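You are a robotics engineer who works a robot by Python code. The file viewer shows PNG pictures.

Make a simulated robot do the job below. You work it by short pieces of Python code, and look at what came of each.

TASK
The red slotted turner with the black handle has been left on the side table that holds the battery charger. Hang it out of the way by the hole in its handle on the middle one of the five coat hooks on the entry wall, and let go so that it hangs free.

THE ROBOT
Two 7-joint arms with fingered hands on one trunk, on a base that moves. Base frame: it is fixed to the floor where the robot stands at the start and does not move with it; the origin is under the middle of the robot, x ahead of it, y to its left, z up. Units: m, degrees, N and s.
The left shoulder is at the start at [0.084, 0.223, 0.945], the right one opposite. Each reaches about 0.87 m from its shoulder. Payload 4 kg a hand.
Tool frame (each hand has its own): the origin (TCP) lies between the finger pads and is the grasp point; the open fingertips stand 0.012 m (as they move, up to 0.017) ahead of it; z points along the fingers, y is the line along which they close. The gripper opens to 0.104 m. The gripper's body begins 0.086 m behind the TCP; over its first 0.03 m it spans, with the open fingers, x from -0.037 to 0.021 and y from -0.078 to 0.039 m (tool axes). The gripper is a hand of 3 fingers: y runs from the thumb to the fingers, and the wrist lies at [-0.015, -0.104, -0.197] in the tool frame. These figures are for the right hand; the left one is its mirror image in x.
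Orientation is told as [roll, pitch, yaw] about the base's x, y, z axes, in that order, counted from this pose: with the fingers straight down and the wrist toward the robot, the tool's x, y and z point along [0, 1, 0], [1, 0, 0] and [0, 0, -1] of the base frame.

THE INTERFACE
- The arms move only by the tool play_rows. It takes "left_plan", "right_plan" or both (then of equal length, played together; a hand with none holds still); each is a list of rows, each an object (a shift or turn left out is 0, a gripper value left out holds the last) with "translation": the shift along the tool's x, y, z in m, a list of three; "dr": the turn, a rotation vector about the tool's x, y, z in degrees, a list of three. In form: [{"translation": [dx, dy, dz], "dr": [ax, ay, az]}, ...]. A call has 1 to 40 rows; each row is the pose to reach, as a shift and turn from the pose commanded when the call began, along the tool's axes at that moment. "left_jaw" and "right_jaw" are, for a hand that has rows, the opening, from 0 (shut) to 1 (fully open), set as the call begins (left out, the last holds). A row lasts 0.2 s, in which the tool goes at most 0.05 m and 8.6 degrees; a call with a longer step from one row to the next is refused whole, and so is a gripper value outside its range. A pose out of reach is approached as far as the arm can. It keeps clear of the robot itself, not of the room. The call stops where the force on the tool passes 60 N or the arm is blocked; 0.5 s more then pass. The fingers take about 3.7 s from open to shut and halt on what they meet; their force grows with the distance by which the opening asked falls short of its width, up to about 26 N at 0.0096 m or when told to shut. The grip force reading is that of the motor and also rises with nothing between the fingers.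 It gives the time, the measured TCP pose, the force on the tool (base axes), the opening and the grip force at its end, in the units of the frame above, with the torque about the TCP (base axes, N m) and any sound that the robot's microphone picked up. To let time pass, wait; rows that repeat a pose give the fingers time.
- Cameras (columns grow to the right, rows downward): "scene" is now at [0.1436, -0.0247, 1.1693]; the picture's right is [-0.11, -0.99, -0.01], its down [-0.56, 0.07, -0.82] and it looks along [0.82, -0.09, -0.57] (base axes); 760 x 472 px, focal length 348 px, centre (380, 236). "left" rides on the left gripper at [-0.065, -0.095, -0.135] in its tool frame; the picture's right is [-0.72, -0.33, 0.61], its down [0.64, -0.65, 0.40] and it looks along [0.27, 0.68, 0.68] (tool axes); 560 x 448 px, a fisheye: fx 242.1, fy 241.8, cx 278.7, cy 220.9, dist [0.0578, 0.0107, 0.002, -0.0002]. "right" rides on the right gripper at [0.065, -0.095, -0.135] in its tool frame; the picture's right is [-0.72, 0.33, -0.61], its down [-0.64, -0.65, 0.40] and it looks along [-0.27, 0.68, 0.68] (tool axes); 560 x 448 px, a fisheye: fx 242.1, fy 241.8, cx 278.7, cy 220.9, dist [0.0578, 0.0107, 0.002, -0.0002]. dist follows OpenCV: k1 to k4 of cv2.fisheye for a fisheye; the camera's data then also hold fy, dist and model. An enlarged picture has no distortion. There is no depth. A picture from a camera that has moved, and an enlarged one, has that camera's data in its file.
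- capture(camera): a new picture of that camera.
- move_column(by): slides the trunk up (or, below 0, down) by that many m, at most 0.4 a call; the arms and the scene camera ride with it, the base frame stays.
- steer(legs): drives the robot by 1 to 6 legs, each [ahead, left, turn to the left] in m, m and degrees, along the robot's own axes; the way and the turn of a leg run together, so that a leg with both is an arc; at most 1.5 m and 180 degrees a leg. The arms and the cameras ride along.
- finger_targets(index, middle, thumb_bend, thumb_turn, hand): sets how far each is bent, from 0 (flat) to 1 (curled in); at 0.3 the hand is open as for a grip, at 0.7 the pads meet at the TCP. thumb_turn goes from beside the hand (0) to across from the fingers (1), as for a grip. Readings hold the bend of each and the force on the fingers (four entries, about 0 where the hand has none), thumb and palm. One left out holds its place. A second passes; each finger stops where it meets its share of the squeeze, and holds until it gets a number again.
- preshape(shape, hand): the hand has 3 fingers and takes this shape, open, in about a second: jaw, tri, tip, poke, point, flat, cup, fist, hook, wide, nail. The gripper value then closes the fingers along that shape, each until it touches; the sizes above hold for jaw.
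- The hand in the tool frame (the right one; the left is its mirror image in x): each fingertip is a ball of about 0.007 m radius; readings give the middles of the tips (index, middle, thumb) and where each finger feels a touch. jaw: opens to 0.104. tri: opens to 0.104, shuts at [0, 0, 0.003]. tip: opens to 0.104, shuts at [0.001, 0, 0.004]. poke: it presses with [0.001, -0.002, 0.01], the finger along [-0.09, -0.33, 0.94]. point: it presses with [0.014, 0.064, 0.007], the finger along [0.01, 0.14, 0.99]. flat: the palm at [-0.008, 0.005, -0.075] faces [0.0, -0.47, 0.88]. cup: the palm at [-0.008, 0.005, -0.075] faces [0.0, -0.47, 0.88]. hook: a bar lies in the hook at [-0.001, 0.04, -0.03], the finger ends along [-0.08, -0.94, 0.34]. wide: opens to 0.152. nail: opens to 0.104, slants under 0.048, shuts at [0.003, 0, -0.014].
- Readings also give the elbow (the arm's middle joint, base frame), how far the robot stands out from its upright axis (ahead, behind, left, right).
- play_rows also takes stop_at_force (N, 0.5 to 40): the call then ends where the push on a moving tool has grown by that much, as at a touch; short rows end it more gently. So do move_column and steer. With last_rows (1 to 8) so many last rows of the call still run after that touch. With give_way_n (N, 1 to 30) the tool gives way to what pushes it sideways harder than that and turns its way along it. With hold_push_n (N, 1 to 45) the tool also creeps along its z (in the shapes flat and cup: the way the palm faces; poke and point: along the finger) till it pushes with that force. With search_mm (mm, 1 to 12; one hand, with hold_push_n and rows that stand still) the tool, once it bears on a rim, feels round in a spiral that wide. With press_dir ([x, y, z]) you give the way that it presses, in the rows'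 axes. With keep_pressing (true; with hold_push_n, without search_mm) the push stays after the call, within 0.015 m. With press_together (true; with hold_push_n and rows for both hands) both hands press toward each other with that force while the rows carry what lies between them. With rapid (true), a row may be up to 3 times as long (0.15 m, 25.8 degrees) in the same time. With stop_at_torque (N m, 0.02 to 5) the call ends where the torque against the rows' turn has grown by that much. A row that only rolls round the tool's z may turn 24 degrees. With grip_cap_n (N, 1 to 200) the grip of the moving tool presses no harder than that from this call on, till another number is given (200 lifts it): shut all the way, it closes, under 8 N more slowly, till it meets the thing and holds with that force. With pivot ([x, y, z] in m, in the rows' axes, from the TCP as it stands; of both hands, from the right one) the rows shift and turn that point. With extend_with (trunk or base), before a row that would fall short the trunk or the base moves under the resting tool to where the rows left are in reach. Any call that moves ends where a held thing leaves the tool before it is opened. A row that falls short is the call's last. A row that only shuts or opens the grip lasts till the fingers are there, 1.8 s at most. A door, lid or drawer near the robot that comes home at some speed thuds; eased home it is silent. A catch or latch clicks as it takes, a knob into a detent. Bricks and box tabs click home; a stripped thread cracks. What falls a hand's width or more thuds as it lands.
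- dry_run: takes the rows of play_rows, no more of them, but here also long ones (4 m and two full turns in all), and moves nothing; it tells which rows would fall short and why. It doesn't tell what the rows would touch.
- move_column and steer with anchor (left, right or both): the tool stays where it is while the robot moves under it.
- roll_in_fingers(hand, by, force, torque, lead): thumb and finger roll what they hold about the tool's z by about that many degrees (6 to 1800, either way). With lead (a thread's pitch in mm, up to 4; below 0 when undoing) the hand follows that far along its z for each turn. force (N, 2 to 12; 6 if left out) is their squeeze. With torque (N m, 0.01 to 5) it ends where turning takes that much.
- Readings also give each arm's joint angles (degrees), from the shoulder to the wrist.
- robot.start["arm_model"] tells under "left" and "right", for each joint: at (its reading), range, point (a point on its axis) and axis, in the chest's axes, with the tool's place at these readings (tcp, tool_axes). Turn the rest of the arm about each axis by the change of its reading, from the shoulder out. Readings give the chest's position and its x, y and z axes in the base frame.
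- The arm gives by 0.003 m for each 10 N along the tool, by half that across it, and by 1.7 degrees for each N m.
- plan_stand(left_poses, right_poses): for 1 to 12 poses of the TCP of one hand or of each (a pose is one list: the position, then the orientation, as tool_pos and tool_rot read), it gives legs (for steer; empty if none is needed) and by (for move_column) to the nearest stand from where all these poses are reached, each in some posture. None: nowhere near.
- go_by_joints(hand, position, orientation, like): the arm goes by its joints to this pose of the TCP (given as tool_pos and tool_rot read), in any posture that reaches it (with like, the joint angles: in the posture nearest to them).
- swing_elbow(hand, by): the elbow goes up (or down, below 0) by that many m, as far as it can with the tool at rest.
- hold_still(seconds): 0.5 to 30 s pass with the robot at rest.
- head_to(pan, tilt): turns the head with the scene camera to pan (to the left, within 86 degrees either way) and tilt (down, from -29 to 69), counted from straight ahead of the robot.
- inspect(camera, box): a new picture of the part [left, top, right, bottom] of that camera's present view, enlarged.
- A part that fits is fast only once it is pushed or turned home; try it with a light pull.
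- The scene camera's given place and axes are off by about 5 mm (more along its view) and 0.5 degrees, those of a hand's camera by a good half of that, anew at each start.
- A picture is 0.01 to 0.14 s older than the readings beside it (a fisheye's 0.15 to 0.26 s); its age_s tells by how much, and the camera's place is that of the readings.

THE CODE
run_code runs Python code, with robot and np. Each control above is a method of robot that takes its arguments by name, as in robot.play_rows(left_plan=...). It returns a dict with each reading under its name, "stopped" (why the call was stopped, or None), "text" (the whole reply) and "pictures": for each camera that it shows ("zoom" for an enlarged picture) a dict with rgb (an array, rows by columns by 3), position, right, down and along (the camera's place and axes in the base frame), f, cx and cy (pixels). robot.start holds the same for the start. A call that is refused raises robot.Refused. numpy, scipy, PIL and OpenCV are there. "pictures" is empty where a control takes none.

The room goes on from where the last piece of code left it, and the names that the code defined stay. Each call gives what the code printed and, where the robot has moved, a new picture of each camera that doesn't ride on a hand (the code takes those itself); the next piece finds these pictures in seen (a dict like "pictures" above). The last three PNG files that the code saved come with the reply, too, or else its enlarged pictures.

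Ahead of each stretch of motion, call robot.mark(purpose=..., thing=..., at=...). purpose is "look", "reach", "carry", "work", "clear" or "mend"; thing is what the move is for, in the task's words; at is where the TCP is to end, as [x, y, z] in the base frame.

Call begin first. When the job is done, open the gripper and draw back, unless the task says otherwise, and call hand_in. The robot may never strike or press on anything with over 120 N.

Request:
begin()

```text
The code runs in /workdir/runs/start0.
clock: 0.0
left_tool_pos: [0.4513, 0.216, 0.8625]
left_tool_rot: [0.2, 0.0, 0.0]
left_force: [0.2, 0.4, 0.0]
left_moment: [-0.01, 0.01, -0.03]
left_gripper_width: 0.1039
left_grip_force: 0.1
left_shape: jaw
left_bend: [0.3, 0.3, 0.3, 0.97]
left_finger forces: [0.0, 0.1, 0.1, 0.0, 0.1, 0.1]
left_fingertips: [[-0.0062, 0.0582, 0.0028], [0.0107, 0.0591, 0.0046], [0.0, -0.0598, 0.0018]]
left_joint angles: [39.4, 58.2, -3.9, 138.3, 63.3, -113.7, 55.2]
left_elbow: [0.2623, 0.472, 0.8434]
right_tool_pos: [0.5555, -0.163, 0.8075]
right_tool_rot: [0.0, 0.0, 0.0]
right_force: [0.9, 0.8, 0.2]
right_moment: [-0.04, 0.01, -0.02]
right_gripper_width: 0.1039
right_grip_force: 0.0
right_shape: jaw
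right_bend: [0.3, 0.3, 0.3, 0.97]
right_finger forces: [0.1, 0.0, 0.1, 0.0, 0.0, 0.0]
right_fingertips: [[0.0053, 0.0585, 0.003], [-0.0109, 0.0593, 0.0031], [-0.0003, -0.059, 0.0023]]
right_joint angles: [44.2, 29.4, -14.1, 119.5, 29.1, -115.9, 38.1]
right_elbow: [0.3287, -0.3417, 0.7672]
trunk travel left (down, up): [-0.355, 0.585]
robot x, y, heading: [-0.0003, 0.001, -0.0]
stands out: [0.632, 0.341, 0.54, 0.424]
chest position: [0.002, -0.0111, 0.9423]
chest axes: [[1.0, 0.0, -0.0024], [0.0, 0.9999, 0.0122], [0.0024, -0.0122, 0.9999]]
head pan, tilt: [-6.5, 34.3]
at 0 s; pictures: scene
```

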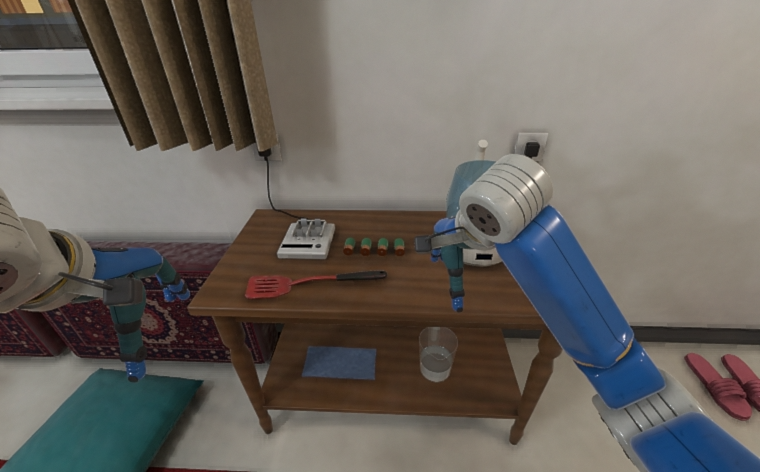

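```python
import numpy as np, json
from PIL import Image
s=robot.start
for k,v in s.items():
    if k not in('pictures','text'): print(k,v)
p=s['pictures']['scene']
print({k:v for k,v in p.items() if k!='rgb'})
z=robot.inspect(camera='scene',box=[230,240,410,320])
print(z['text'])
print({k:v for k,v in z['pictures']['zoom'].items() if k!='rgb'})
```

```text
stopped None
clock 0.0
left_tool_pos [0.4513, 0.216, 0.8625]
left_tool_rot [0.2, 0.0, 0.0]
left_force [0.2, 0.4, 0.0]
left_moment [-0.01, 0.01, -0.03]
left_gripper_width 0.1039
left_grip_force 0.1
left_shape jaw
left_bend [0.3, 0.3, 0.3, 0.97]
left_finger forces [0.0, 0.1, 0.1, 0.0, 0.1, 0.1]
left_fingertips [[-0.0062, 0.0582, 0.0028], [0.0107, 0.0591, 0.0046], [0.0, -0.0598, 0.0018]]
left_joint angles [39.4, 58.2, -3.9, 138.3, 63.3, -113.7, 55.2]
left_elbow [0.2623, 0.472, 0.8434]
right_tool_pos [0.5555, -0.163, 0.8075]
right_tool_rot [0.0, 0.0, 0.0]
right_force [0.9, 0.8, 0.2]
right_moment [-0.04, 0.01, -0.02]
right_gripper_width 0.1039
right_grip_force 0.0
right_shape jaw
right_bend [0.3, 0.3, 0.3, 0.97]
right_finger forces [0.1, 0.0, 0.1, 0.0, 0.0, 0.0]
right_fingertips [[0.0053, 0.0585, 0.003], [-0.0109, 0.0593, 0.0031], [-0.0003, -0.059, 0.0023]]
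right_joint angles [44.2, 29.4, -14.1, 119.5, 29.1, -115.9, 38.1]
right_elbow [0.3287, -0.3417, 0.7672]
trunk travel left (down, up) [-0.355, 0.585]
robot x, y, heading [-0.0003, 0.001, -0.0]
stands out [0.632, 0.341, 0.54, 0.424]
chest position [0.002, -0.0111, 0.9423]
chest axes [[1.0, 0.0, -0.0024], [0.0, 0.9999, 0.0122], [0.0024, -0.0122, 0.9999]]
head pan, tilt [-6.5, 34.3]
arm_model {'left': {'at': [39.44, 58.21, -3.88, 138.26, 63.27, -113.67, 55.21], 'range': [[-66.0, 170.0], [-23.0, 147.0], [-147.0, 147.0], [2.0, 144.0], [-164.0, 164.0], [-115.0, 115.0], [-172.0, 172.0]], 'point': [[0.0677, 0.1665, -0.0034], [0.0809, 0.2351, 0.0002], [0.127, 0.3114, -0.0354], [0.2584, 0.4829, -0.1017], [0.3035, 0.4182, -0.0298], [0.3411, 0.2574, 0.1119], [0.3744, 0.2565, 0.0682]], 'axis': [[0.0007, -0.9589, -0.2838], [0.7708, -0.1803, 0.611], [-0.4802, -0.7947, 0.3713], [0.3656, -0.566, -0.7389], [-0.1725, 0.7389, -0.6514], [-0.6526, -0.5811, -0.4863], [-0.6065, 0.0158, 0.7949]], 'slides': [False, False, False, False, False, False, False], 'tcp': [0.4467, 0.2384, -0.0844], 'tool_axes': [[-0.0007, 0.9998, -0.0203], [1.0, 0.0008, 0.0058], [0.0058, -0.0203, -0.9998]]}, 'right': {'at': [44.23, 29.38, -14.15, 119.53, 29.1, -115.93, 38.14], 'range': [[-66.0, 170.0], [-23.0, 147.0], [-147.0, 147.0], [2.0, 144.0], [-164.0, 164.0], [-115.0, 115.0], [-172.0, 172.0]], 'point': [[0.0677, -0.1435, 0.0004], [0.0821, -0.2117, 0.0068], [0.1477, -0.2516, -0.0508], [0.3227, -0.3322, -0.1691], [0.3818, -0.278, -0.0987], [0.4466, -0.1531, 0.0673], [0.48, -0.1542, 0.0236]], 'axis': [[-0.0007, -0.9516, 0.3072], [-0.715, -0.2143, -0.6655], [0.6832, -0.4162, -0.6], [0.0308, -0.8045, 0.5931], [0.298, 0.5738, 0.7628], [0.4909, -0.7775, 0.3931], [0.6059, -0.0195, -0.7953]], 'slides': [False, False, False,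 False, False, False, False], 'tcp': [0.5521, -0.1428, -0.1297], 'tool_axes': [[0.0005, 0.9997, -0.0241], [1.0, -0.0003, 0.0052], [0.0052, -0.0241, -0.9997]]}}
{'position': array([ 0.1436, -0.0247,  1.1693]), 'right': array([-0.1139, -0.9934, -0.0119]), 'down': array([-0.5612,  0.0742, -0.8243]), 'along': array([ 0.8198, -0.0872, -0.566 ]), 'f': 348.5, 'cx': 380.0, 'cy': 236.0, 'age_s': 0.039}
4.22 times; it has an f, cx and cy of its own
{'position': array([ 0.1436, -0.0247,  1.1693]), 'right': array([-0.1139, -0.9934, -0.0119]), 'down': array([-0.5612,  0.0742, -0.8243]), 'along': array([ 0.8198, -0.0872, -0.566 ]), 'f': 1471.5, 'cx': 633.3, 'cy': 50.2, 'age_s': 0.039}
at 0 s; pictures: 002_zoom.png
```

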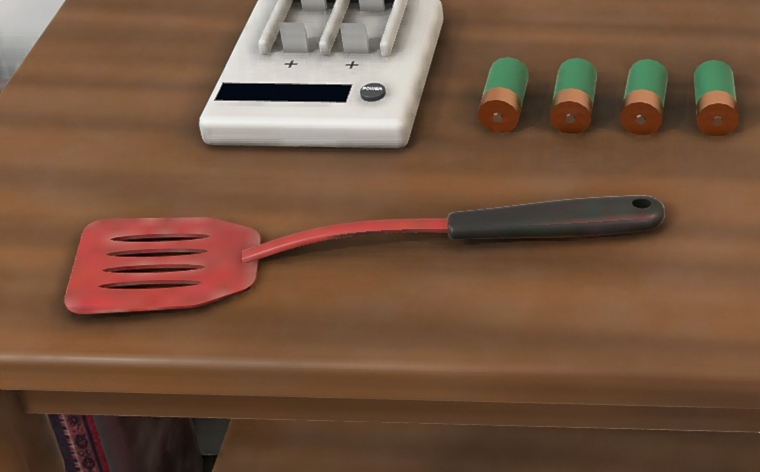

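```python
def save(p,name,scale=1):
    im=Image.fromarray(np.asarray(p['rgb']).astype(np.uint8))
    if scale!=1: im=im.resize((int(im.width*scale),int(im.height*scale)),Image.LANCZOS)
    im.save(name)
def meta(p): return {k:(np.round(v,4).tolist() if isinstance(v,np.ndarray) else v) for k,v in p.items() if k!='rgb'}
P={}
P['s0']=s['pictures']['scene']; P['z0']=z['pictures']['zoom']
for c in('left','right'):
    r=robot.capture(camera=c); P[c+'0']=r['pictures'][c]; print(meta(P[c+'0'])); save(P[c+'0'],c+'0.png',1.5)
z=robot.inspect(camera='scene',box=[325,255,395,299]); P['z0h']=z['pictures']['zoom']
robot.mark(purpose='look',thing='coat hooks on the entry wall',at=s['right_tool_pos'])
r=robot.head_to(pan=70,tilt=8); print(r['text']); print(r['pictures'].keys())
```

```text
{'position': [0.3558, 0.1524, 0.9975], 'right': [-0.3245, -0.7169, -0.617], 'down': [-0.6533, 0.6416, -0.4018], 'along': [0.6841, 0.2727, -0.6766], 'f': 242.1, 'cx': 278.7, 'cy': 220.9, 'fy': 241.8, 'dist': [0.0578, 0.0107, 0.002, -0.0002], 'model': 'fisheye', 'age_s': 0.227}
{'position': [0.4602, -0.0984, 0.9415], 'right': [0.3249, -0.7198, 0.6135], 'down': [-0.654, -0.6395, -0.4041], 'along': [0.6831, -0.2699, -0.6785], 'f': 242.1, 'cx': 278.7, 'cy': 220.9, 'fy': 241.8, 'dist': [0.0578, 0.0107, 0.002, -0.0002], 'model': 'fisheye', 'age_s': 0.213}
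clock: 1.9
left_tool_pos: [0.4511, 0.2163, 0.863]
left_tool_rot: [0.4, 0.0, 0.1]
left_force: [-0.3, 0.0, -0.4]
left_moment: [0.01, -0.01, 0.03]
left_gripper_width: 0.1039
left_grip_force: 0.0
left_shape: jaw
left_bend: [0.3, 0.3, 0.3, 0.97]
left_finger forces: [0.0, 0.0, 0.0, 0.1, 0.0, 0.0]
left_fingertips: [[-0.0062, 0.0582, 0.0028], [0.0107, 0.0591, 0.0046], [0.0, -0.0598, 0.0018]]
left_joint angles: [39.6, 58.4, -3.9, 138.3, 63.4, -113.7, 55.3]
left_elbow: [0.261, 0.4742, 0.8442]
right_tool_pos: [0.5554, -0.163, 0.8078]
right_tool_rot: [0.1, 0.0, 0.0]
right_force: [0.1, -0.4, 0.0]
right_moment: [0.01, 0.01, -0.01]
right_gripper_width: 0.1039
right_grip_force: 0.2
right_shape: jaw
right_bend: [0.3, 0.3, 0.3, 0.97]
right_finger forces: [0.0, 0.0, 0.0, 0.1, 0.1, 0.1]
right_fingertips: [[0.0053, 0.0585, 0.003], [-0.0109, 0.0593, 0.0031], [-0.0003, -0.059, 0.0023]]
right_joint angles: [44.2, 29.4, -14.1, 119.5, 29.2, -116.0, 38.2]
right_elbow: [0.3287, -0.3417, 0.7672]
trunk travel left (down, up): [-0.355, 0.585]
robot x, y, heading: [-0.0003, 0.001, -0.0]
stands out: [0.632, 0.341, 0.541, 0.424]
chest position: [0.0019, -0.0111, 0.9423]
chest axes: [[1.0, 0.0, -0.0024], [0.0, 0.9999, 0.0122], [0.0024, -0.0122, 0.9999]]
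head pan, tilt: [70.1, 8.0]
dict_keys([])
at 2 s; pictures: scene, left0.png, right0.png
```

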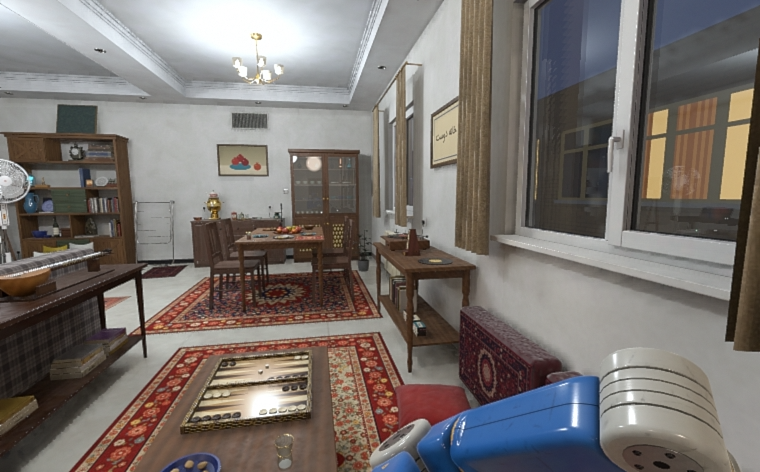

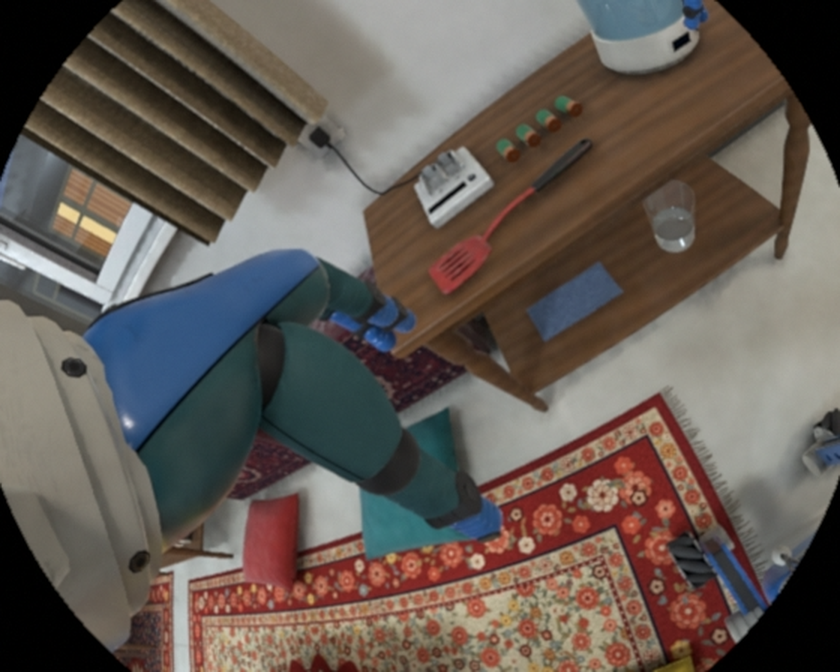

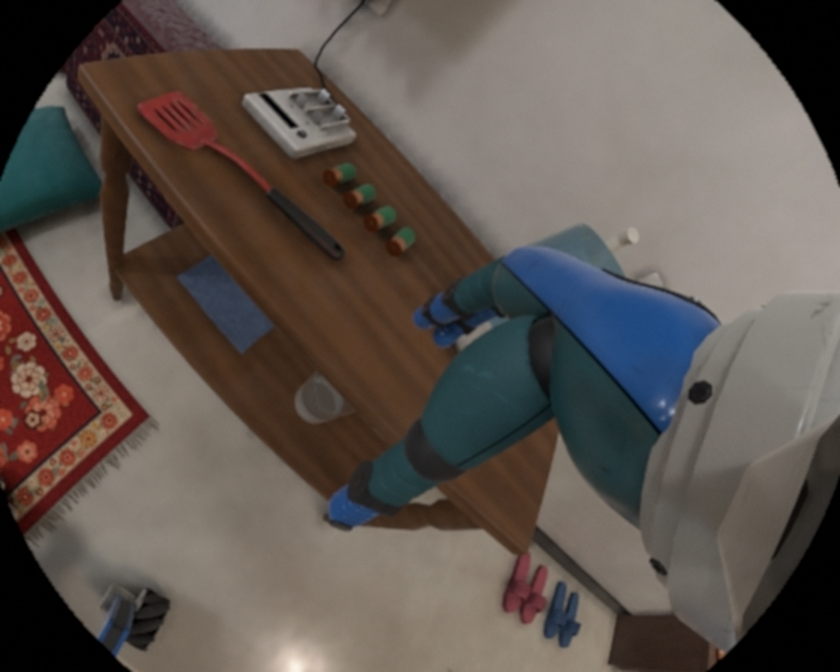

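```python
P['sL']=seen['scene']
r=robot.head_to(pan=-75,tilt=10)
```

```text
at 5 s; pictures: scene
```

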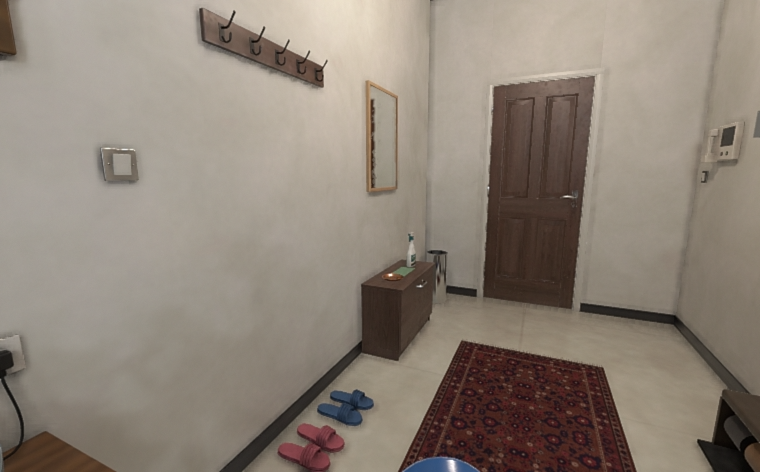

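```python
P['sR']=seen['scene']; print(meta(P['sR']))
z=robot.inspect(camera='scene',box=[190,0,340,93]); P['zR']=z['pictures']['zoom']; print(meta(P['zR']))
z=robot.inspect(camera='scene',box=[255,33,315,70]); P['zR2']=z['pictures']['zoom']; print(meta(P['zR2']))
```

```text
{'position': [0.078, -0.1079, 1.209], 'right': [-0.9656, -0.2601, -0.0009], 'down': [-0.0472, 0.1786, -0.9828], 'along': [0.2558, -0.9489, -0.1847], 'f': 348.5, 'cx': 380.0, 'cy': 236.0, 'age_s': 0.042}
{'position': [0.078, -0.1079, 1.209], 'right': [-0.9656, -0.2601, -0.0009], 'down': [-0.0472, 0.1786, -0.9828], 'along': [0.2558, -0.9489, -0.1847], 'f': 1765.8, 'cx': 962.7, 'cy': 1195.7, 'age_s': 0.042}
{'position': [0.078, -0.1079, 1.209], 'right': [-0.9656, -0.2601, -0.0009], 'down': [-0.0472, 0.1786, -0.9828], 'along': [0.2558, -0.9489, -0.1847], 'f': 4414.5, 'cx': 1583.3, 'cy': 2573.0, 'age_s': 0.042}
at 5 s; pictures: 010_zoom.png, 011_zoom.png
```

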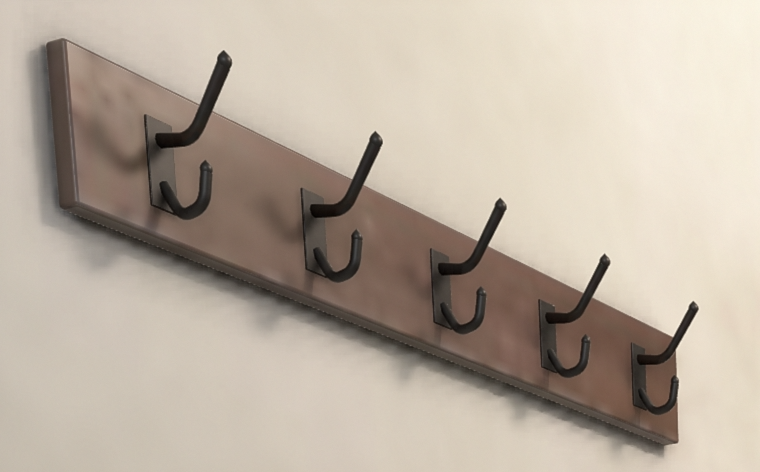

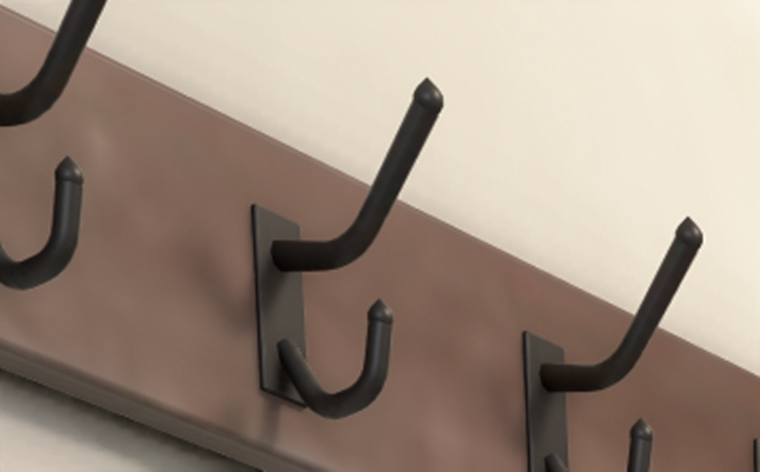

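```python
import cv2
def Rcam(p): return np.array([p['right'],p['down'],p['along']],float)  # rows
def ray(p,u,v):
    if p.get('model')=='fisheye':
        K=np.array([[p['f'],0,p['cx']],[0,p['fy'],p['cy']],[0,0,1]],float)
        xy=cv2.fisheye.undistortPoints(np.array([[[u,v]]],float),K,np.array(p['dist'],float))[0,0]
    else:
        xy=np.array([(u-p['cx'])/p['f'],(v-p['cy'])/p.get('fy',p['f'])])
    d=Rcam(p).T@np.array([xy[0],xy[1],1]); return np.array(p['position'],float),d/np.linalg.norm(d)
def proj(p,X):
    X=np.atleast_2d(np.array(X,float)); c=(X-np.array(p['position']))@Rcam(p).T
    if p.get('model')=='fisheye':
        r=np.hypot(c[:,0],c[:,1]); th=np.arctan2(r,c[:,2]); k=p['dist']
        td=th*(1+k[0]*th**2+k[1]*th**4+k[2]*th**6+k[3]*th**8)
        o=np.stack([p['cx']+p['f']*td*c[:,0]/r,p['cy']+p['fy']*td*c[:,1]/r],1)
    else:
        o=np.stack([p['cx']+p['f']*c[:,0]/c[:,2],p['cy']+p.get('fy',p['f'])*c[:,1]/c[:,2]],1)
    return o if len(o)>1 else o[0]
def tri(obs):
    A=np.zeros((3,3));b=np.zeros(3);rs=[]
    for p,u,v in obs:
        o,d=ray(p,u,v);M=np.eye(3)-np.outer(d,d);A+=M;b+=M@o;rs.append((o,M))
    X=np.linalg.solve(A,b)
    return X,[round(float(np.linalg.norm(M@(X-o))),4) for o,M in rs]
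def onplane(p,u,v,ax,val):
    o,d=ray(p,u,v); return o+d*(val-o[ax])/d[ax]
np.set_printoptions(precision=4,suppress=True)
z=robot.inspect(camera='right',box=[165,112,245,184]); P['r0h']=z['pictures']['zoom']; print(meta(P['r0h']))
z=robot.inspect(camera='right',box=[80,45,245,184]); P['r0a']=z['pictures']['zoom']; print(meta(P['r0a']))
z=robot.inspect(camera='left',box=[275,80,410,200]); P['l0a']=z['pictures']['zoom']; print(meta(P['l0a']))
```

```text
{'position': [0.4601, -0.0985, 0.9419], 'right': [0.3252, -0.7204, 0.6126], 'down': [-0.6543, -0.6392, -0.4043], 'along': [0.6827, -0.2693, -0.6792], 'f': 1435.3, 'cx': 762.2, 'cy': 756.5, 'age_s': 0.215}
{'position': [0.4601, -0.0985, 0.9419], 'right': [0.3252, -0.7204, 0.6126], 'down': [-0.6543, -0.6392, -0.4043], 'along': [0.6827, -0.2693, -0.6792], 'f': 518.2, 'cx': 632.9, 'cy': 600.3, 'age_s': 0.215}
{'position': [0.3548, 0.1525, 0.9978], 'right': [-0.3245, -0.7154, -0.6188], 'down': [-0.6521, 0.6431, -0.4014], 'along': [0.6851, 0.2733, -0.6752], 'f': 831.9, 'cx': 13.9, 'cy': 609.1, 'age_s': 0.23}
at 5 s; pictures: 012_zoom.png, 013_zoom.png, 014_zoom.png
```

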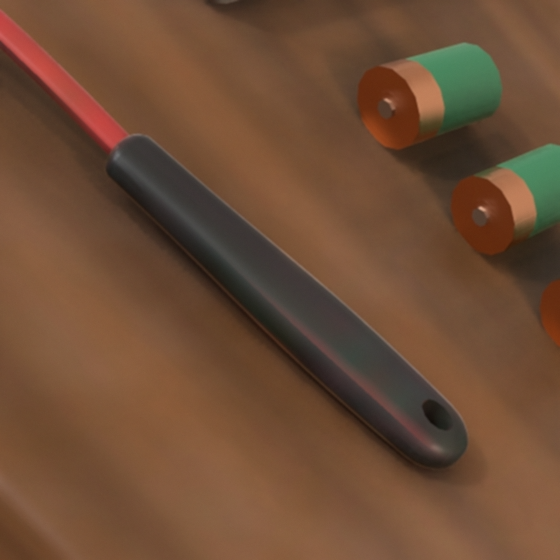

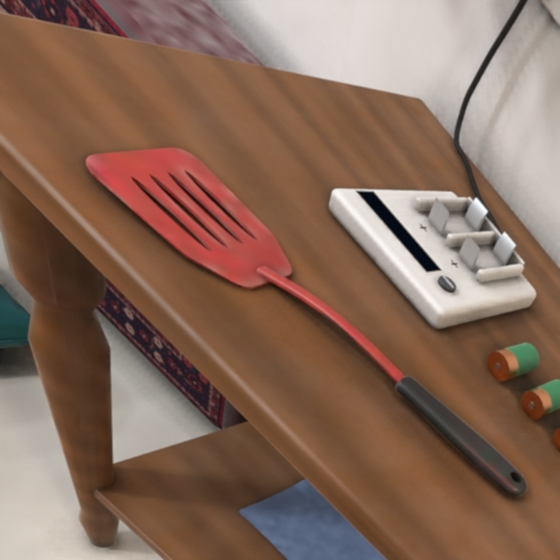

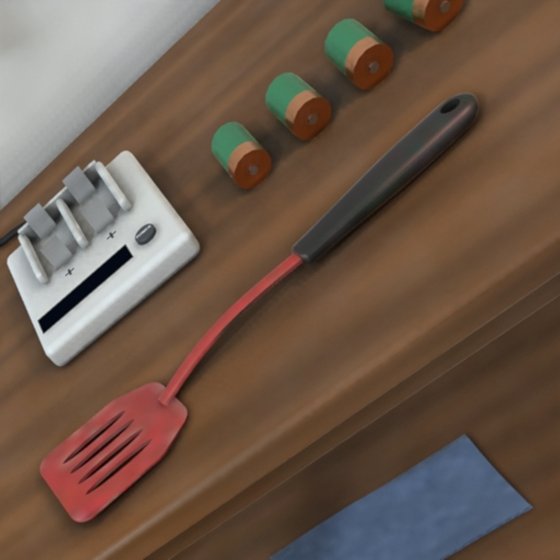

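```python
z0,ra,la,rh=P['z0'],P['r0a'],P['l0a'],P['r0h']
pts={
'hole':[(z0,641.5,203),(rh,437,414),(la,450,104.5)],
'neck_handle(top)':[(z0,449,222),(rh,120,138),(la,295,259)],
'neck_blade':[(z0,243,254),(ra,260,270),(la,164,401)],
'slot1L':[(z0,110,238),(ra,185,170),(la,63,461)],
'slot1R':[(z0,209,236),(ra,256,238),(la,124,411)],
'slot4L':[(z0,98,286),(ra,132,177),(la,86,494)],
'slot4R':[(z0,200,283),(ra,209,249),(la,150,441)],
'bat1':[(z0,497.5,118),(rh,385,108),(la,253,170)],
'bat2':[(z0,569,119),(rh,481,216),(la,312,119)],
'power':[(z0,373,90),(ra,448,283),(la,145,233)],
}
for k,o in pts.items():
    print(k,*tri(o),'| hands only',*tri(o[1:]))
save(P['z0h'],'a.png'); print(meta(P['z0h']))
print('table corner',tri([(P['s0'],189,307),(P['right0'],80/1.5,66/1.5),(P['left0'],392/1.5,350/1.5)]))
print('table back corner',tri([(P['s0'],256,209),(P['right0'],301/1.5,50/1.5),(P['left0'],364/1.5,209/1.5)]))
print('plug',tri([(P['s0'],265,152),(P['left0'],320/1.5,137/1.5)]))
print('skirting', onplane(P['sR'],361,352,2,0),onplane(P['sR'],240,470,2,0),onplane(P['s0'],740,345,2,0),onplane(P['s0'],660,342,2,0))
```

```text
hole [ 0.7858 -0.0858  0.6313] [0.0135, 0.0076, 0.0072] | hands only [ 0.7815 -0.0788  0.6413] [0.0017, 0.0017]
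neck_handle(top) [0.7835 0.0251 0.6302] [0.0146, 0.0073, 0.0077] | hands only [0.7843 0.0314 0.6349] [0.001, 0.001]
neck_blade [0.7761 0.1373 0.6245] [0.0125, 0.0046, 0.0082] | hands only [0.7798 0.1433 0.626 ] [0.0018, 0.0018]
slot1L [0.7936 0.2111 0.6307] [0.0133, 0.0039, 0.0095] | hands only [0.8004 0.2189 0.6303] [0.0021, 0.0021]
slot1R [0.7966 0.1595 0.6241] [0.0143, 0.0053, 0.0092] | hands only [0.8023 0.1667 0.6248] [0.0014, 0.0014]
slot4L [0.7574 0.2118 0.628 ] [0.0132, 0.0045, 0.0089] | hands only [0.7632 0.2193 0.628 ] [0.0014, 0.0014]
slot4R [0.7587 0.1596 0.623 ] [0.0138, 0.0054, 0.0087] | hands only [0.7633 0.1664 0.6243] [0.0012, 0.0012]
bat1 [ 0.878  -0.0063  0.6309] [0.0148, 0.0064, 0.009] | hands only [ 0.8798 -0.0005  0.6355] [0.0022, 0.0022]
bat2 [ 0.8732 -0.0507  0.6298] [0.0144, 0.0067, 0.0085] | hands only [ 0.8726 -0.0448  0.6363] [0.0022, 0.0022]
power [0.898  0.0689 0.6443] [0.0145, 0.0053, 0.0095] | hands only [0.9041 0.0752 0.6458] [0.002, 0.002]
{'position': [0.1436, -0.0247, 1.1693], 'right': [-0.1139, -0.9934, -0.0119], 'down': [-0.5612, 0.0742, -0.8243], 'along': [0.8198, -0.0872, -0.566], 'f': 3738.6, 'cx': 594.5, 'cy': -203.8, 'age_s': 0.039}
table corner (array([0.7353, 0.3469, 0.6202]), [0.0131, 0.0021, 0.0111])
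table back corner (array([1.1603, 0.2766, 0.6213]), [0.0141, 0.0031, 0.0117])
plug (array([1.1381, 0.2108, 0.817 ]), [0.0169, 0.0169])
skirting [ 0.7695 -2.1756  0.    ] [ 0.9544 -1.1454  0.    ] [ 0.8801 -1.5493  0.    ] [ 0.9327 -1.2456  0.    ]
at 5 s; pictures: a.png
```

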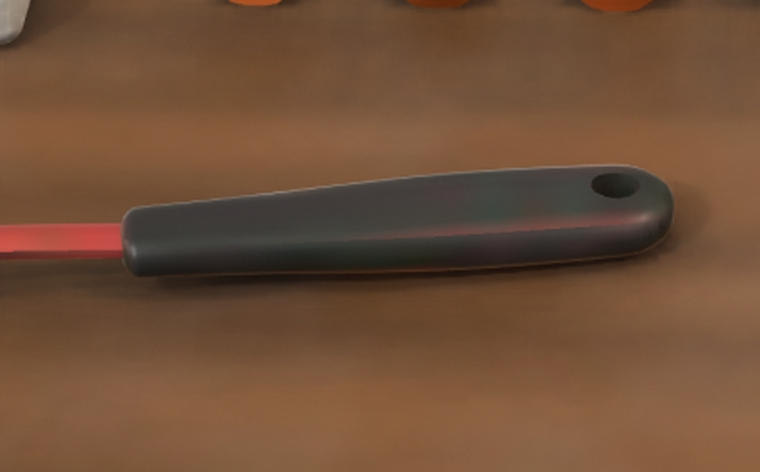

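```python
from scipy.spatial.transform import Rotation as Rot
from scipy.optimize import least_squares
zR,zR2=P['zR'],P['zR2']
# wall direction from the row of hook tips (a level line)
tips=[(224,51),(375.5,131),(500.5,198),(605.5,254),(694,302)]
ds=np.array([ray(zR,*t)[1] for t in tips]); 
q=ds[:,:2]/ds[:,2:3]; print(q); dd=q[-1]-q[0]; print('wall dir',np.degrees(np.arctan2(dd[1],dd[0])), np.linalg.norm(np.diff(q,axis=0),axis=1))
for ang in(-9,-10):
    n=np.array([np.cos(np.radians(ang)),np.sin(np.radians(ang)),0])
    print(ang,[round(float(n@np.array(x)),3) for x in([0.7695,-2.1756,0],[0.9544,-1.1454,0],[0.8801,-1.5493,0],[1.1603,0.2766,0])])
n=np.array([np.cos(np.radians(-9.5)),np.sin(np.radians(-9.5)),0]); dw=1.135
o,d=ray(zR2,278,255); base=o+d*((dw-0.02)-n@o)/(n@d); print('base',base,np.linalg.norm(base-o))
t=np.cross([0,0,1],n)
def inpl(p,u,v):
    o,d=ray(p,u,v); X=o+d*(t@(base-o))/(t@d); return np.array([-(X-base)@n,(X-base)[2]])
for k,uv in dict(tip=(427,78),ball=(428,97),mid=(390,180),bend1=(362,235),bend2=(345,252),bend3=(320,256),jt=(379,298),jball=(379,313),j1=(378,365),j2=(360,397),j3=(335,406),j4=(310,392),j5=(285,350),ptop=(275,214),pbot=(283,397)).items(): print(k,inpl(zR2,*uv))
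save(zR2,'a.png',2)
```

```text
[[ 1.5247 -2.1111]
 [ 1.4831 -2.3766]
 [ 1.4433 -2.6474]
 [ 1.4025 -2.9196]
 [ 1.3637 -3.1955]]
wall dir -98.44346455843927 [0.2688 0.2737 0.2753 0.2786]
-9 [1.1, 1.122, 1.112, 1.103]
-10 [1.136, 1.139, 1.136, 1.095]
base [ 0.8827 -1.4808  1.6804] 1.6596706347658032
tip [0.0625 0.0435]
ball [0.0625 0.038 ]
mid [0.0462 0.0161]
bend1 [0.0341 0.0015]
bend2 [ 0.027  -0.0026]
bend3 [ 0.0169 -0.0025]
jt [ 0.0396 -0.0178]
jball [ 0.0393 -0.0222]
j1 [ 0.038  -0.0375]
j2 [ 0.0302 -0.0461]
j3 [ 0.0199 -0.0476]
j4 [ 0.0101 -0.0423]
j5 [ 0.0009 -0.0285]
ptop [-0.0004  0.0123]
pbot [-0.0009 -0.0425]
at 5 s; pictures: a.png
```

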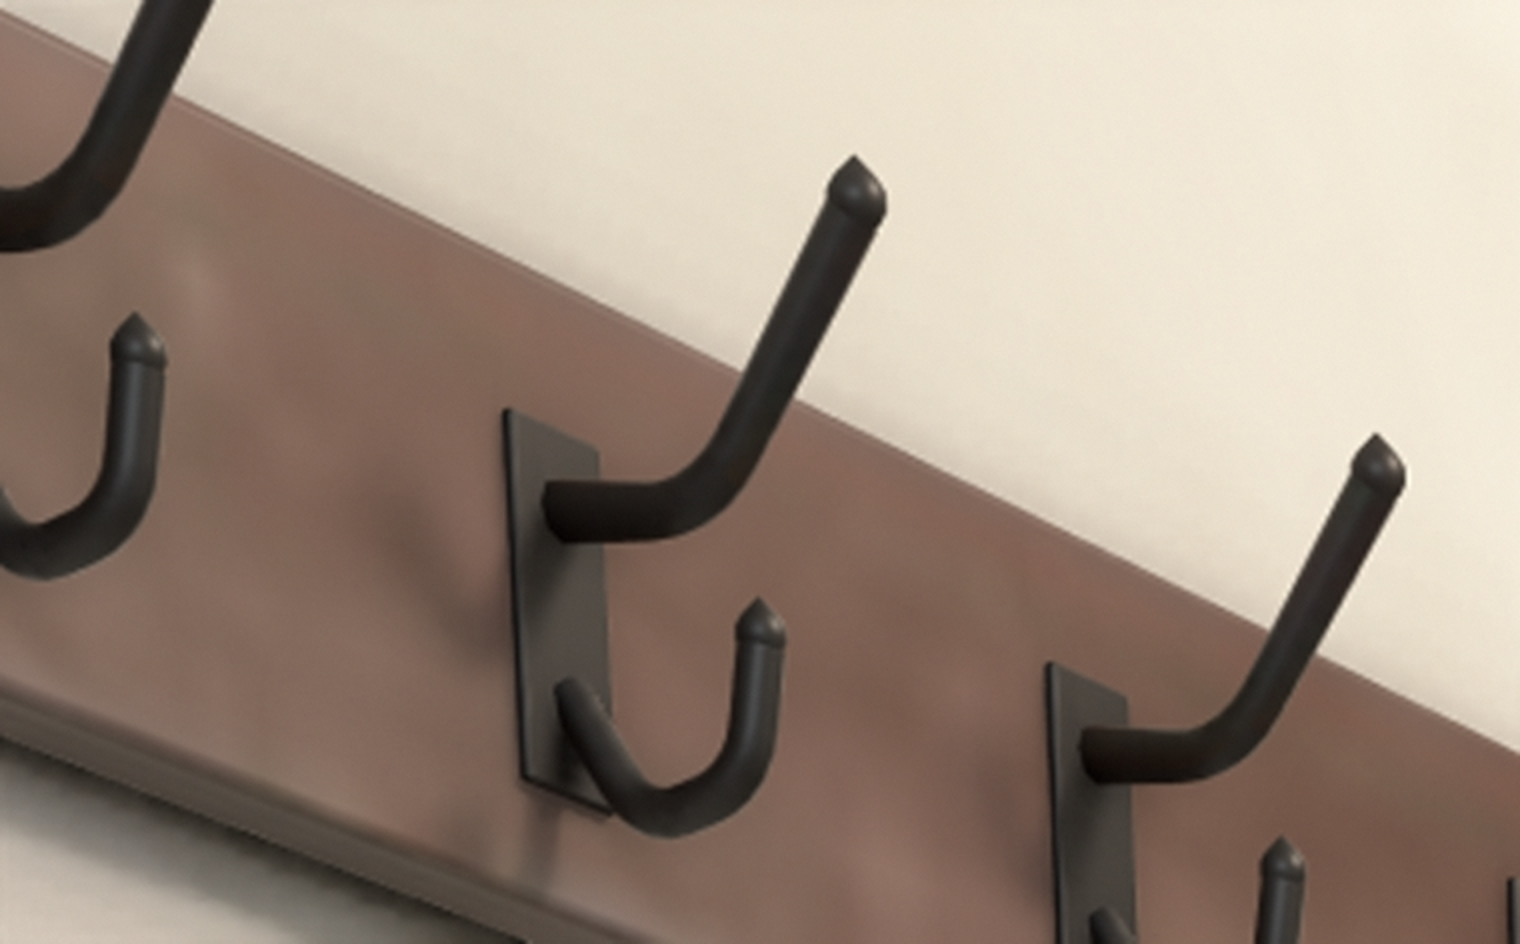

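```python
def rectify(p,O,ex,ey,w,h,res):
    us=(np.arange(int(w/res))*res-w/2); vs=(np.arange(int(h/res))*res-h/2)
    U,V=np.meshgrid(us,vs); X=np.array(O)+U[...,None]*np.array(ex)+V[...,None]*np.array(ey)
    uv=proj(p,X.reshape(-1,3)).reshape(U.shape+(2,)).astype(np.float32)
    return cv2.remap(np.asarray(p['rgb']).astype(np.uint8),uv[...,0]-0.5,uv[...,1]-0.5,cv2.INTER_CUBIC)
def gam(a,g=0.6): return (255*(np.asarray(a)/255.)**g).astype(np.uint8)
ims=[]
for p,uv in((P['z0h'],(615.5,185)),(rh,(437,414)),(la,(450,104.5))):
    O=onplane(p,*uv,2,0.638)
    im=gam(rectify(p,O+[0,0.005,0],[0,-1,0],[-1,0,0],0.05,0.05,0.0001))
    for i in range(0,500,50):
        cv2.line(im,(i,0),(i,12),(255,255,0),1); cv2.line(im,(0,i),(12,i),(255,255,0),1)
    cv2.circle(im,(300,250),55,(0,255,0),1)
    ims.append(im)
Image.fromarray(np.hstack(ims)).save('a.png')
```

```text
at 5 s; pictures: a.png
```

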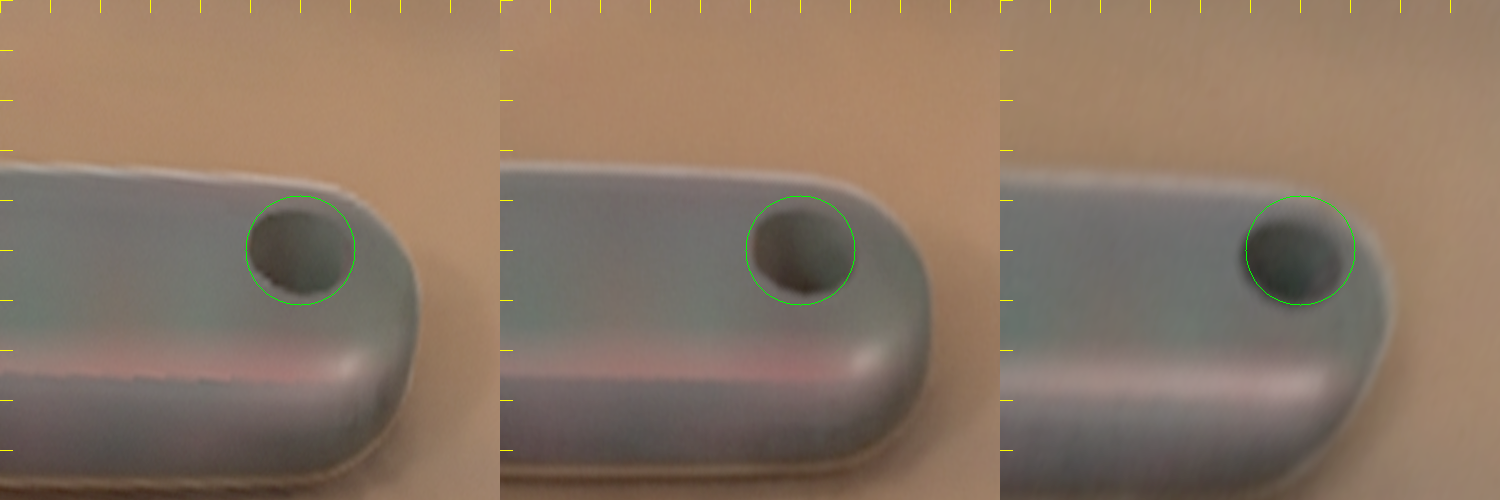

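```python
sR=P['sR']
for k,uv in dict(pink1=(329,466),pink1b=(279,448),pink2=(344,445),blue1=(362,420),blue2=(374,405),cab=(398,360),cab2=(431,320),rugL=(462,341),rugR=(603,367),rugL2=(400,470),rugR2=(636,470),shoe=(700,440),rwall=(676,323),rwall2=(740,400)).items():
    X=onplane(sR,*uv,2,0.0); print(k,X,'from wall',round(dw-n@X,3),'along',round(t@(X-base),3))
print('wheel',onplane(P['right0'],165/1.5,603/1.5,2,0.07),onplane(P['left0'],672/1.5,545/1.5,2,0.07),onplane(P['left0'],690/1.5,585/1.5,2,0.07))
print('table R',onplane(P['right0'],522/1.5,550/1.5,2,0.62),onplane(sR,45,432,2,0.62))
print('legs',onplane(P['s0'],268,432,2,0),onplane(P['s0'],514,443,2,0))
print('humid',onplane(P['s0'],480,266,2,0.62),onplane(P['left0'],660/1.5,68/1.5,2,0.62))
print('cushion',onplane(P['s0'],203,381,2,0.05),onplane(P['s0'],145,470,2,0.05),onplane(P['left0'],367/1.5,557/1.5,2,0.05),onplane(P['left0'],450/1.5,410/1.5,2,0.05))
print('rug corner',onplane(P['left0'],662/1.5,392/1.5,2,0.0),onplane(P['right0'],150/1.5,417/1.5,2,0.0))
R0=np.array([[0,1,0],[1,0,0],[0,0,-1]],float).T
def Rtool(rpy): return Rot.from_euler('xyz',rpy,degrees=True).as_matrix()@R0
def rpy_of(R): return Rot.from_matrix(R@R0.T).as_euler('xyz',degrees=True)
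AM=s['arm_model']
def fk(h,q,allp=False):
    m=AM[h]; R=np.eye(3); T=np.zeros(3); pts=[]
    for i in range(7):
        a=np.array(m['axis'][i]); p=np.array(m['point'][i]); pts.append(R@p+T)
        Ri=Rot.from_rotvec(a/np.linalg.norm(a)*np.radians(q[i]-m['at'][i])).as_matrix()
        T=T+R@(p-Ri@p); R=R@Ri
    out=(R@np.array(m['tcp'])+T,R@np.array(m['tool_axes']).T)
    return out+(np.array(pts),) if allp else out
def ik(h,pos,Rm,q0,wq=0.002):
    lo,hi=np.array(AM[h]['range']).T
    def f(q):
        p,R=fk(h,q); return np.r_[(p-pos)*100,Rot.from_matrix(R@Rm.T).as_rotvec()*20,(q-q0)*wq]
    r=least_squares(f,np.clip(q0,lo+.1,hi-.1),bounds=(lo,hi)); return r.x,np.linalg.norm(r.fun[:6])
print(fk('left',s['left_joint angles']))
print(robot.plan_stand(left_poses=[[0.783,-0.005,0.633,0,0,0],[0.783,-0.005,0.72,0,0,0]]))
print(robot.plan_stand(right_poses=[[0.783,-0.005,0.633,0,0,0],[0.783,-0.005,0.72,0,0,0]]))
```

```text
pink1 [ 0.609  -1.2585  0.    ] from wall 0.327 along 0.174
pink1b [ 0.8614 -1.29    0.    ] from wall 0.072 along 0.185
pink2 [ 0.5892 -1.3808  0.    ] from wall 0.326 along 0.05
blue1 [ 0.5605 -1.5534  0.    ] from wall 0.326 along -0.125
blue2 [ 0.5342 -1.6762  0.    ] from wall 0.331 along -0.25
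cab [ 0.5059 -2.1411  0.    ] from wall 0.283 along -0.714
cab2 [ 0.3736 -2.814   0.    ] from wall 0.302 along -1.399
rugL [ 0.1141 -2.5114  0.    ] from wall 0.608 along -1.143
rugR [-0.7498 -2.3925  0.    ] from wall 1.48 along -1.169
rugL2 [ 0.3195 -1.3158  0.    ] from wall 0.603 along 0.07
rugR2 [-0.616  -1.5669  0.    ] from wall 1.484 along -0.332
shoe [-0.9683 -1.8291  0.    ] from wall 1.788 along -0.649
rwall [-1.5388 -3.2657  0.    ] from wall 2.114 along -2.16
rwall2 [-1.3469 -2.2224  0.    ] from wall 2.097 along -1.099
wheel [ 0.2963 -0.2204  0.07  ] [0.2901 0.2201 0.07  ] [0.1953 0.2328 0.07  ]
table R [ 0.6047 -0.4998  0.62  ] [ 1.0036 -0.5864  0.62  ]
legs [0.76   0.2874 0.    ] [ 0.6318 -0.4935  0.    ]
humid [ 0.7773 -0.3385  0.62  ] [ 0.8217 -0.3029  0.62  ]
cushion [0.9421 0.5309 0.05  ] [0.6671 0.6123 0.05  ] [0.6618 1.0726 0.05  ] [0.9464 0.5566 0.05  ]
rug corner [0.6047 0.0241 0.    ] [0.609  0.0324 0.    ]
(array([ 0.4463,  0.2383, -0.0848]), array([[ 0.0001,  1.    ,  0.0045],
       [ 0.9998,  0.    , -0.0197],
       [-0.0197,  0.0045, -0.9998]]))
{'stopped': None, 'text': 'legs: [[0.15, 0.0, 0.0]]\nby: 0.0', 'legs': [[0.15, 0.0, 0.0]], 'by': 0.0, 'pictures': {}}
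{'stopped': None, 'text': 'legs: [[0.15, 0.0, 0.0]]\nby: 0.0', 'legs': [[0.15, 0.0, 0.0]], 'by': 0.0, 'pictures': {}}
at 5 s; pictures: scene
```

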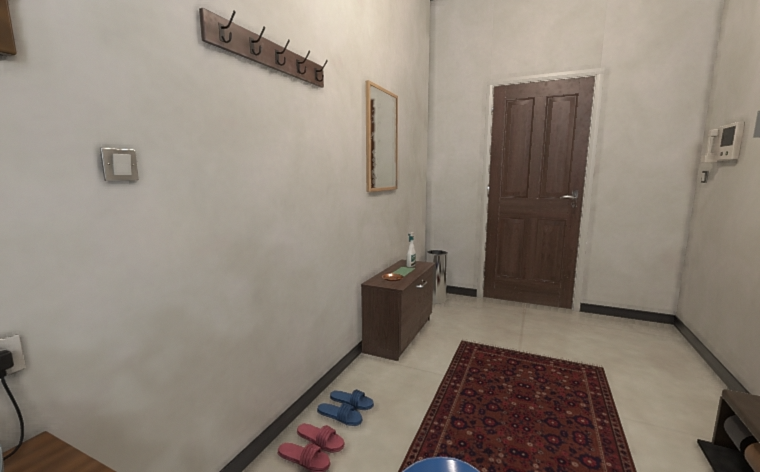

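```python
def Rhang(th):
    th=np.radians(th); z=np.array([np.cos(th),0,-np.sin(th)]); y=np.array([0,1.,0]); return np.array([np.cross(y,z),y,z]).T
Hl=np.array([-0.07,0,0.004])
def test(h,dist,lat,head,chestz,ths=(90,52,25,0),q0=None):
    Rb=Rot.from_euler('z',head,degrees=True).as_matrix(); C=np.array([-dist,lat,chestz])
    q=np.array(s[h+'_joint angles'],float) if q0 is None else q0; out=[]
    lo,hi=np.array(AM[h]['range']).T
    for th in ths:
        R=Rhang(th); hole={90:[-0.06,0,1.67],52:[-0.09,0,1.73],25:[-0.05,0,1.68],0:[-0.04,0,1.63]}[th]
        p=np.array(hole)-R@Hl
        q,e=ik(h,Rb.T@(p-C),Rb.T@R,q); el=fk(h,q,True)[2][3]
        out.append((th,np.round(q).astype(int).tolist(),round(e,2),int(min((q-lo).min(),(hi-q).min())),np.round(Rb@el+C,2).tolist()))
    return out
for h,dist,lat,head in[('left',.78,-0.3,0),('left',.78,-0.35,25),('left',.78,-0.45,45),('left',.72,-0.45,90),('right',.76,0.1,0),('right',.78,-0.1,20)]:
    print(h,dist,lat,head)
    for o in test(h,dist,lat,head,1.52): print('   ',o)
```

```text
left 0.78 -0.3 0
    (90, [125, 33, -118, 23, 96, -115, 85], np.float64(0.02), 0, [-0.43, -0.06, 1.73])
    (52, [138, 65, -111, 87, 82, -96, 138], np.float64(0.0), 18, [-0.53, 0.09, 1.77])
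    (25, [123, 68, -109, 102, 52, -85, 172], np.float64(0.0), 0, [-0.5, 0.11, 1.72])
    (0, [68, 58, -56, 101, -4, -92, 172], np.float64(0.0), 0, [-0.45, 0.14, 1.5])
left 0.78 -0.35 25
    (90, [122, 9, -69, 11, 57, -102, 80], np.float64(5.92), 8, [-0.51, -0.11, 1.69])
    (52, [126, 6, -68, 2, 58, -90, 95], np.float64(3.18), 0, [-0.52, -0.13, 1.7])
    (25, [116, -1, -75, 2, 52, -70, 124], np.float64(6.9), 0, [-0.49, -0.14, 1.64])
    (0, [100, -10, 16, 2, -80, -54, 172], np.float64(7.26), 0, [-0.48, -0.13, 1.58])
left 0.78 -0.45 45
    (90, [124, -1, -74, 11, 67, -81, 77], np.float64(11.43), 8, [-0.59, -0.18, 1.68])
    (52, [124, 2, -79, 11, 76, -70, 95], np.float64(2.42), 8, [-0.6, -0.17, 1.68])
    (25, [114, 0, -86, 20, 62, -47, 130], np.float64(0.0), 18, [-0.58, -0.14, 1.63])
    (0, [96, -12, -38, 11, -27, -30, 172], np.float64(0.7), 0, [-0.56, -0.16, 1.54])
left 0.72 -0.45 90
    (90, [150, -23, -90, 18, 111, -56, 78], np.float64(17.77), 0, [-0.67, -0.26, 1.68])
    (52, [147, -23, -90, 16, 114, -44, 95], np.float64(9.53), 0, [-0.67, -0.25, 1.67])
    (25, [137, -23, -90, 30, 79, -24, 140], np.float64(9.9), 0, [-0.68, -0.21, 1.64])
    (0, [123, -23, -82, 37, 37, -22, 172], np.float64(13.51), 0, [-0.69, -0.18, 1.6])
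right 0.76 0.1 0
    (90, [113, 27, -14, 11, 74, -115, -65], np.float64(0.14), 0, [-0.39, -0.11, 1.71])
    (52, [84, 33, -3, 82, 70, -106, -52], np.float64(0.0), 8, [-0.36, -0.19, 1.56])
    (25, [62, 32, -4, 100, 56, -80, -69], np.float64(0.0), 35, [-0.38, -0.22, 1.44])
    (0, [44, 28, -7, 105, 48, -48, -89], np.float64(0.0), 39, [-0.44, -0.23, 1.35])
right 0.78 -0.1 20
    (90, [101, 29, 0, 36, 60, -115, -42], np.float64(0.01), 0, [-0.33, -0.19, 1.65])
    (52, [84, 31, -3, 85, 52, -109, -41], np.float64(0.0), 6, [-0.31, -0.23, 1.56])
    (25, [63, 34, -8, 103, 38, -83, -53], np.float64(0.0), 31, [-0.32, -0.28, 1.45])
    (0, [45, 33, -14, 108, 19, -52, -62], np.float64(0.0), 36, [-0.36, -0.32, 1.37])
at 5 s; pictures: none, as the robot has not moved
```

```python
def ikm(h,pos,Rm,q0):
    lo,hi=np.array(AM[h]['range']).T
    def f(q):
        p,R=fk(h,q); m=np.minimum(q-lo,hi-q)
        return np.r_[(p-pos)*100,Rot.from_matrix(R@Rm.T).as_rotvec()*20,0.004*np.maximum(0,35-m),(q-q0)*0.0005]
    r=least_squares(f,np.clip(q0,lo+.1,hi-.1),bounds=(lo,hi),max_nfev=60); return r.x,np.linalg.norm(r.fun[:6])
ik_=ik; ik=ikm
import time; t0=time.time()
for h,dist,lat,head in[('left',.75,-0.15,0),('left',.75,-0.3,0),('left',.75,-0.45,0),('left',.75,-0.2,15),('left',.75,-0.35,15),('left',.75,-0.45,-20),('left',.75,-0.3,-20)]:
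    print(h,dist,lat,head)
    for o in test(h,dist,lat,head,1.52,q0=np.array([80,40,-20,80,60,-100,120.])): print('   ',o)
print(time.time()-t0)
```

```text
left 0.75 -0.15 0
    (90, [136, 17, -147, 28, 134, -115, 97], np.float64(0.31), 0, [-0.43, 0.0, 1.75])
    (52, [148, 45, -117, 84, 99, -97, 150], np.float64(0.0), 18, [-0.5, 0.13, 1.82])
    (25, [101, 48, -71, 100, 38, -115, 167], np.float64(0.0), 0, [-0.38, 0.19, 1.64])
    (0, [55, 18, -31, 98, -40, -98, 143], np.float64(0.01), 17, [-0.39, 0.12, 1.37])
left 0.75 -0.3 0
    (90, [133, 42, -122, 45, 103, -114, 97], np.float64(0.0), 1, [-0.44, -0.02, 1.77])
    (52, [143, 68, -115, 93, 85, -96, 140], np.float64(0.0), 18, [-0.53, 0.1, 1.78])
    (25, [96, 71, -71, 109, 39, -101, 161], np.float64(0.0), 11, [-0.45, 0.15, 1.64])
    (0, [46, 37, -21, 107, -27, -88, 143], np.float64(0.02), 26, [-0.43, 0.08, 1.36])
left 0.75 -0.45 0
    (90, [127, 54, -118, 38, 90, -108, 81], np.float64(0.0), 6, [-0.44, -0.11, 1.74])
    (52, [139, 84, -113, 90, 75, -91, 123], np.float64(0.0), 23, [-0.56, 0.02, 1.73])
    (25, [82, 88, -61, 105, 39, -83, 149], np.float64(0.01), 23, [-0.53, 0.06, 1.61])
    (0, [35, 46, -4, 103, -15, -70, 139], np.float64(0.0), 33, [-0.48, -0.01, 1.36])
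left 0.75 -0.2 15
    (90, [129, 6, -108, 11, 98, -115, 89], np.float64(2.75), 0, [-0.46, -0.03, 1.7])
    (52, [131, 1, -114, 2, 100, -107, 105], np.float64(6.01), 0, [-0.46, -0.06, 1.7])
    (25, [121, -8, -115, 2, 85, -91, 135], np.float64(9.66), 0, [-0.44, -0.08, 1.63])
    (0, [104, -17, 24, 2, -89, -79, 172], np.float64(10.08), 0, [-0.43, -0.07, 1.58])
left 0.75 -0.35 15
    (90, [123, 18, -93, 11, 76, -111, 77], np.float64(1.61), 3, [-0.45, -0.11, 1.7])
    (52, [126, 15, -114, 2, 99, -101, 91], np.float64(7.3), 0, [-0.45, -0.12, 1.71])
    (25, [116, 8, -116, 2, 90, -83, 120], np.float64(11.64), 0, [-0.42, -0.14, 1.64])
    (0, [98, -4, 23, 2, -89, -70, 172], np.float64(12.68), 0, [-0.41, -0.15, 1.58])
left 0.75 -0.45 -20
    (90, [151, 85, -138, 63, 79, -115, 87], np.float64(0.0), 0, [-0.44, -0.06, 1.74])
    (52, [103, 114, -64, 100, 61, -110, 113], np.float64(0.0), 5, [-0.5, 0.03, 1.64])
    (25, [121, 125, -103, 116, 39, -81, 145], np.float64(0.0), 22, [-0.54, 0.05, 1.6])
    (0, [150, 134, -147, 116, -1, -69, 172], np.float64(0.75), 0, [-0.53, 0.05, 1.52])
left 0.75 -0.3 -20
    (90, [153, 70, -145, 71, 101, -115, 106], np.float64(0.0), 0, [-0.43, 0.02, 1.79])
    (52, [159, 96, -125, 107, 73, -115, 137], np.float64(0.0), 0, [-0.46, 0.13, 1.71])
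    (25, [130, 105, -112, 124, 44, -99, 164], np.float64(0.0), 8, [-0.46, 0.15, 1.66])
    (0, [150, 120, -147, 128, 13, -80, 172], np.float64(5.77), 0, [-0.5, 0.19, 1.59])
1.1940879821777344
at 5 s; pictures: none, as the robot has not moved
```

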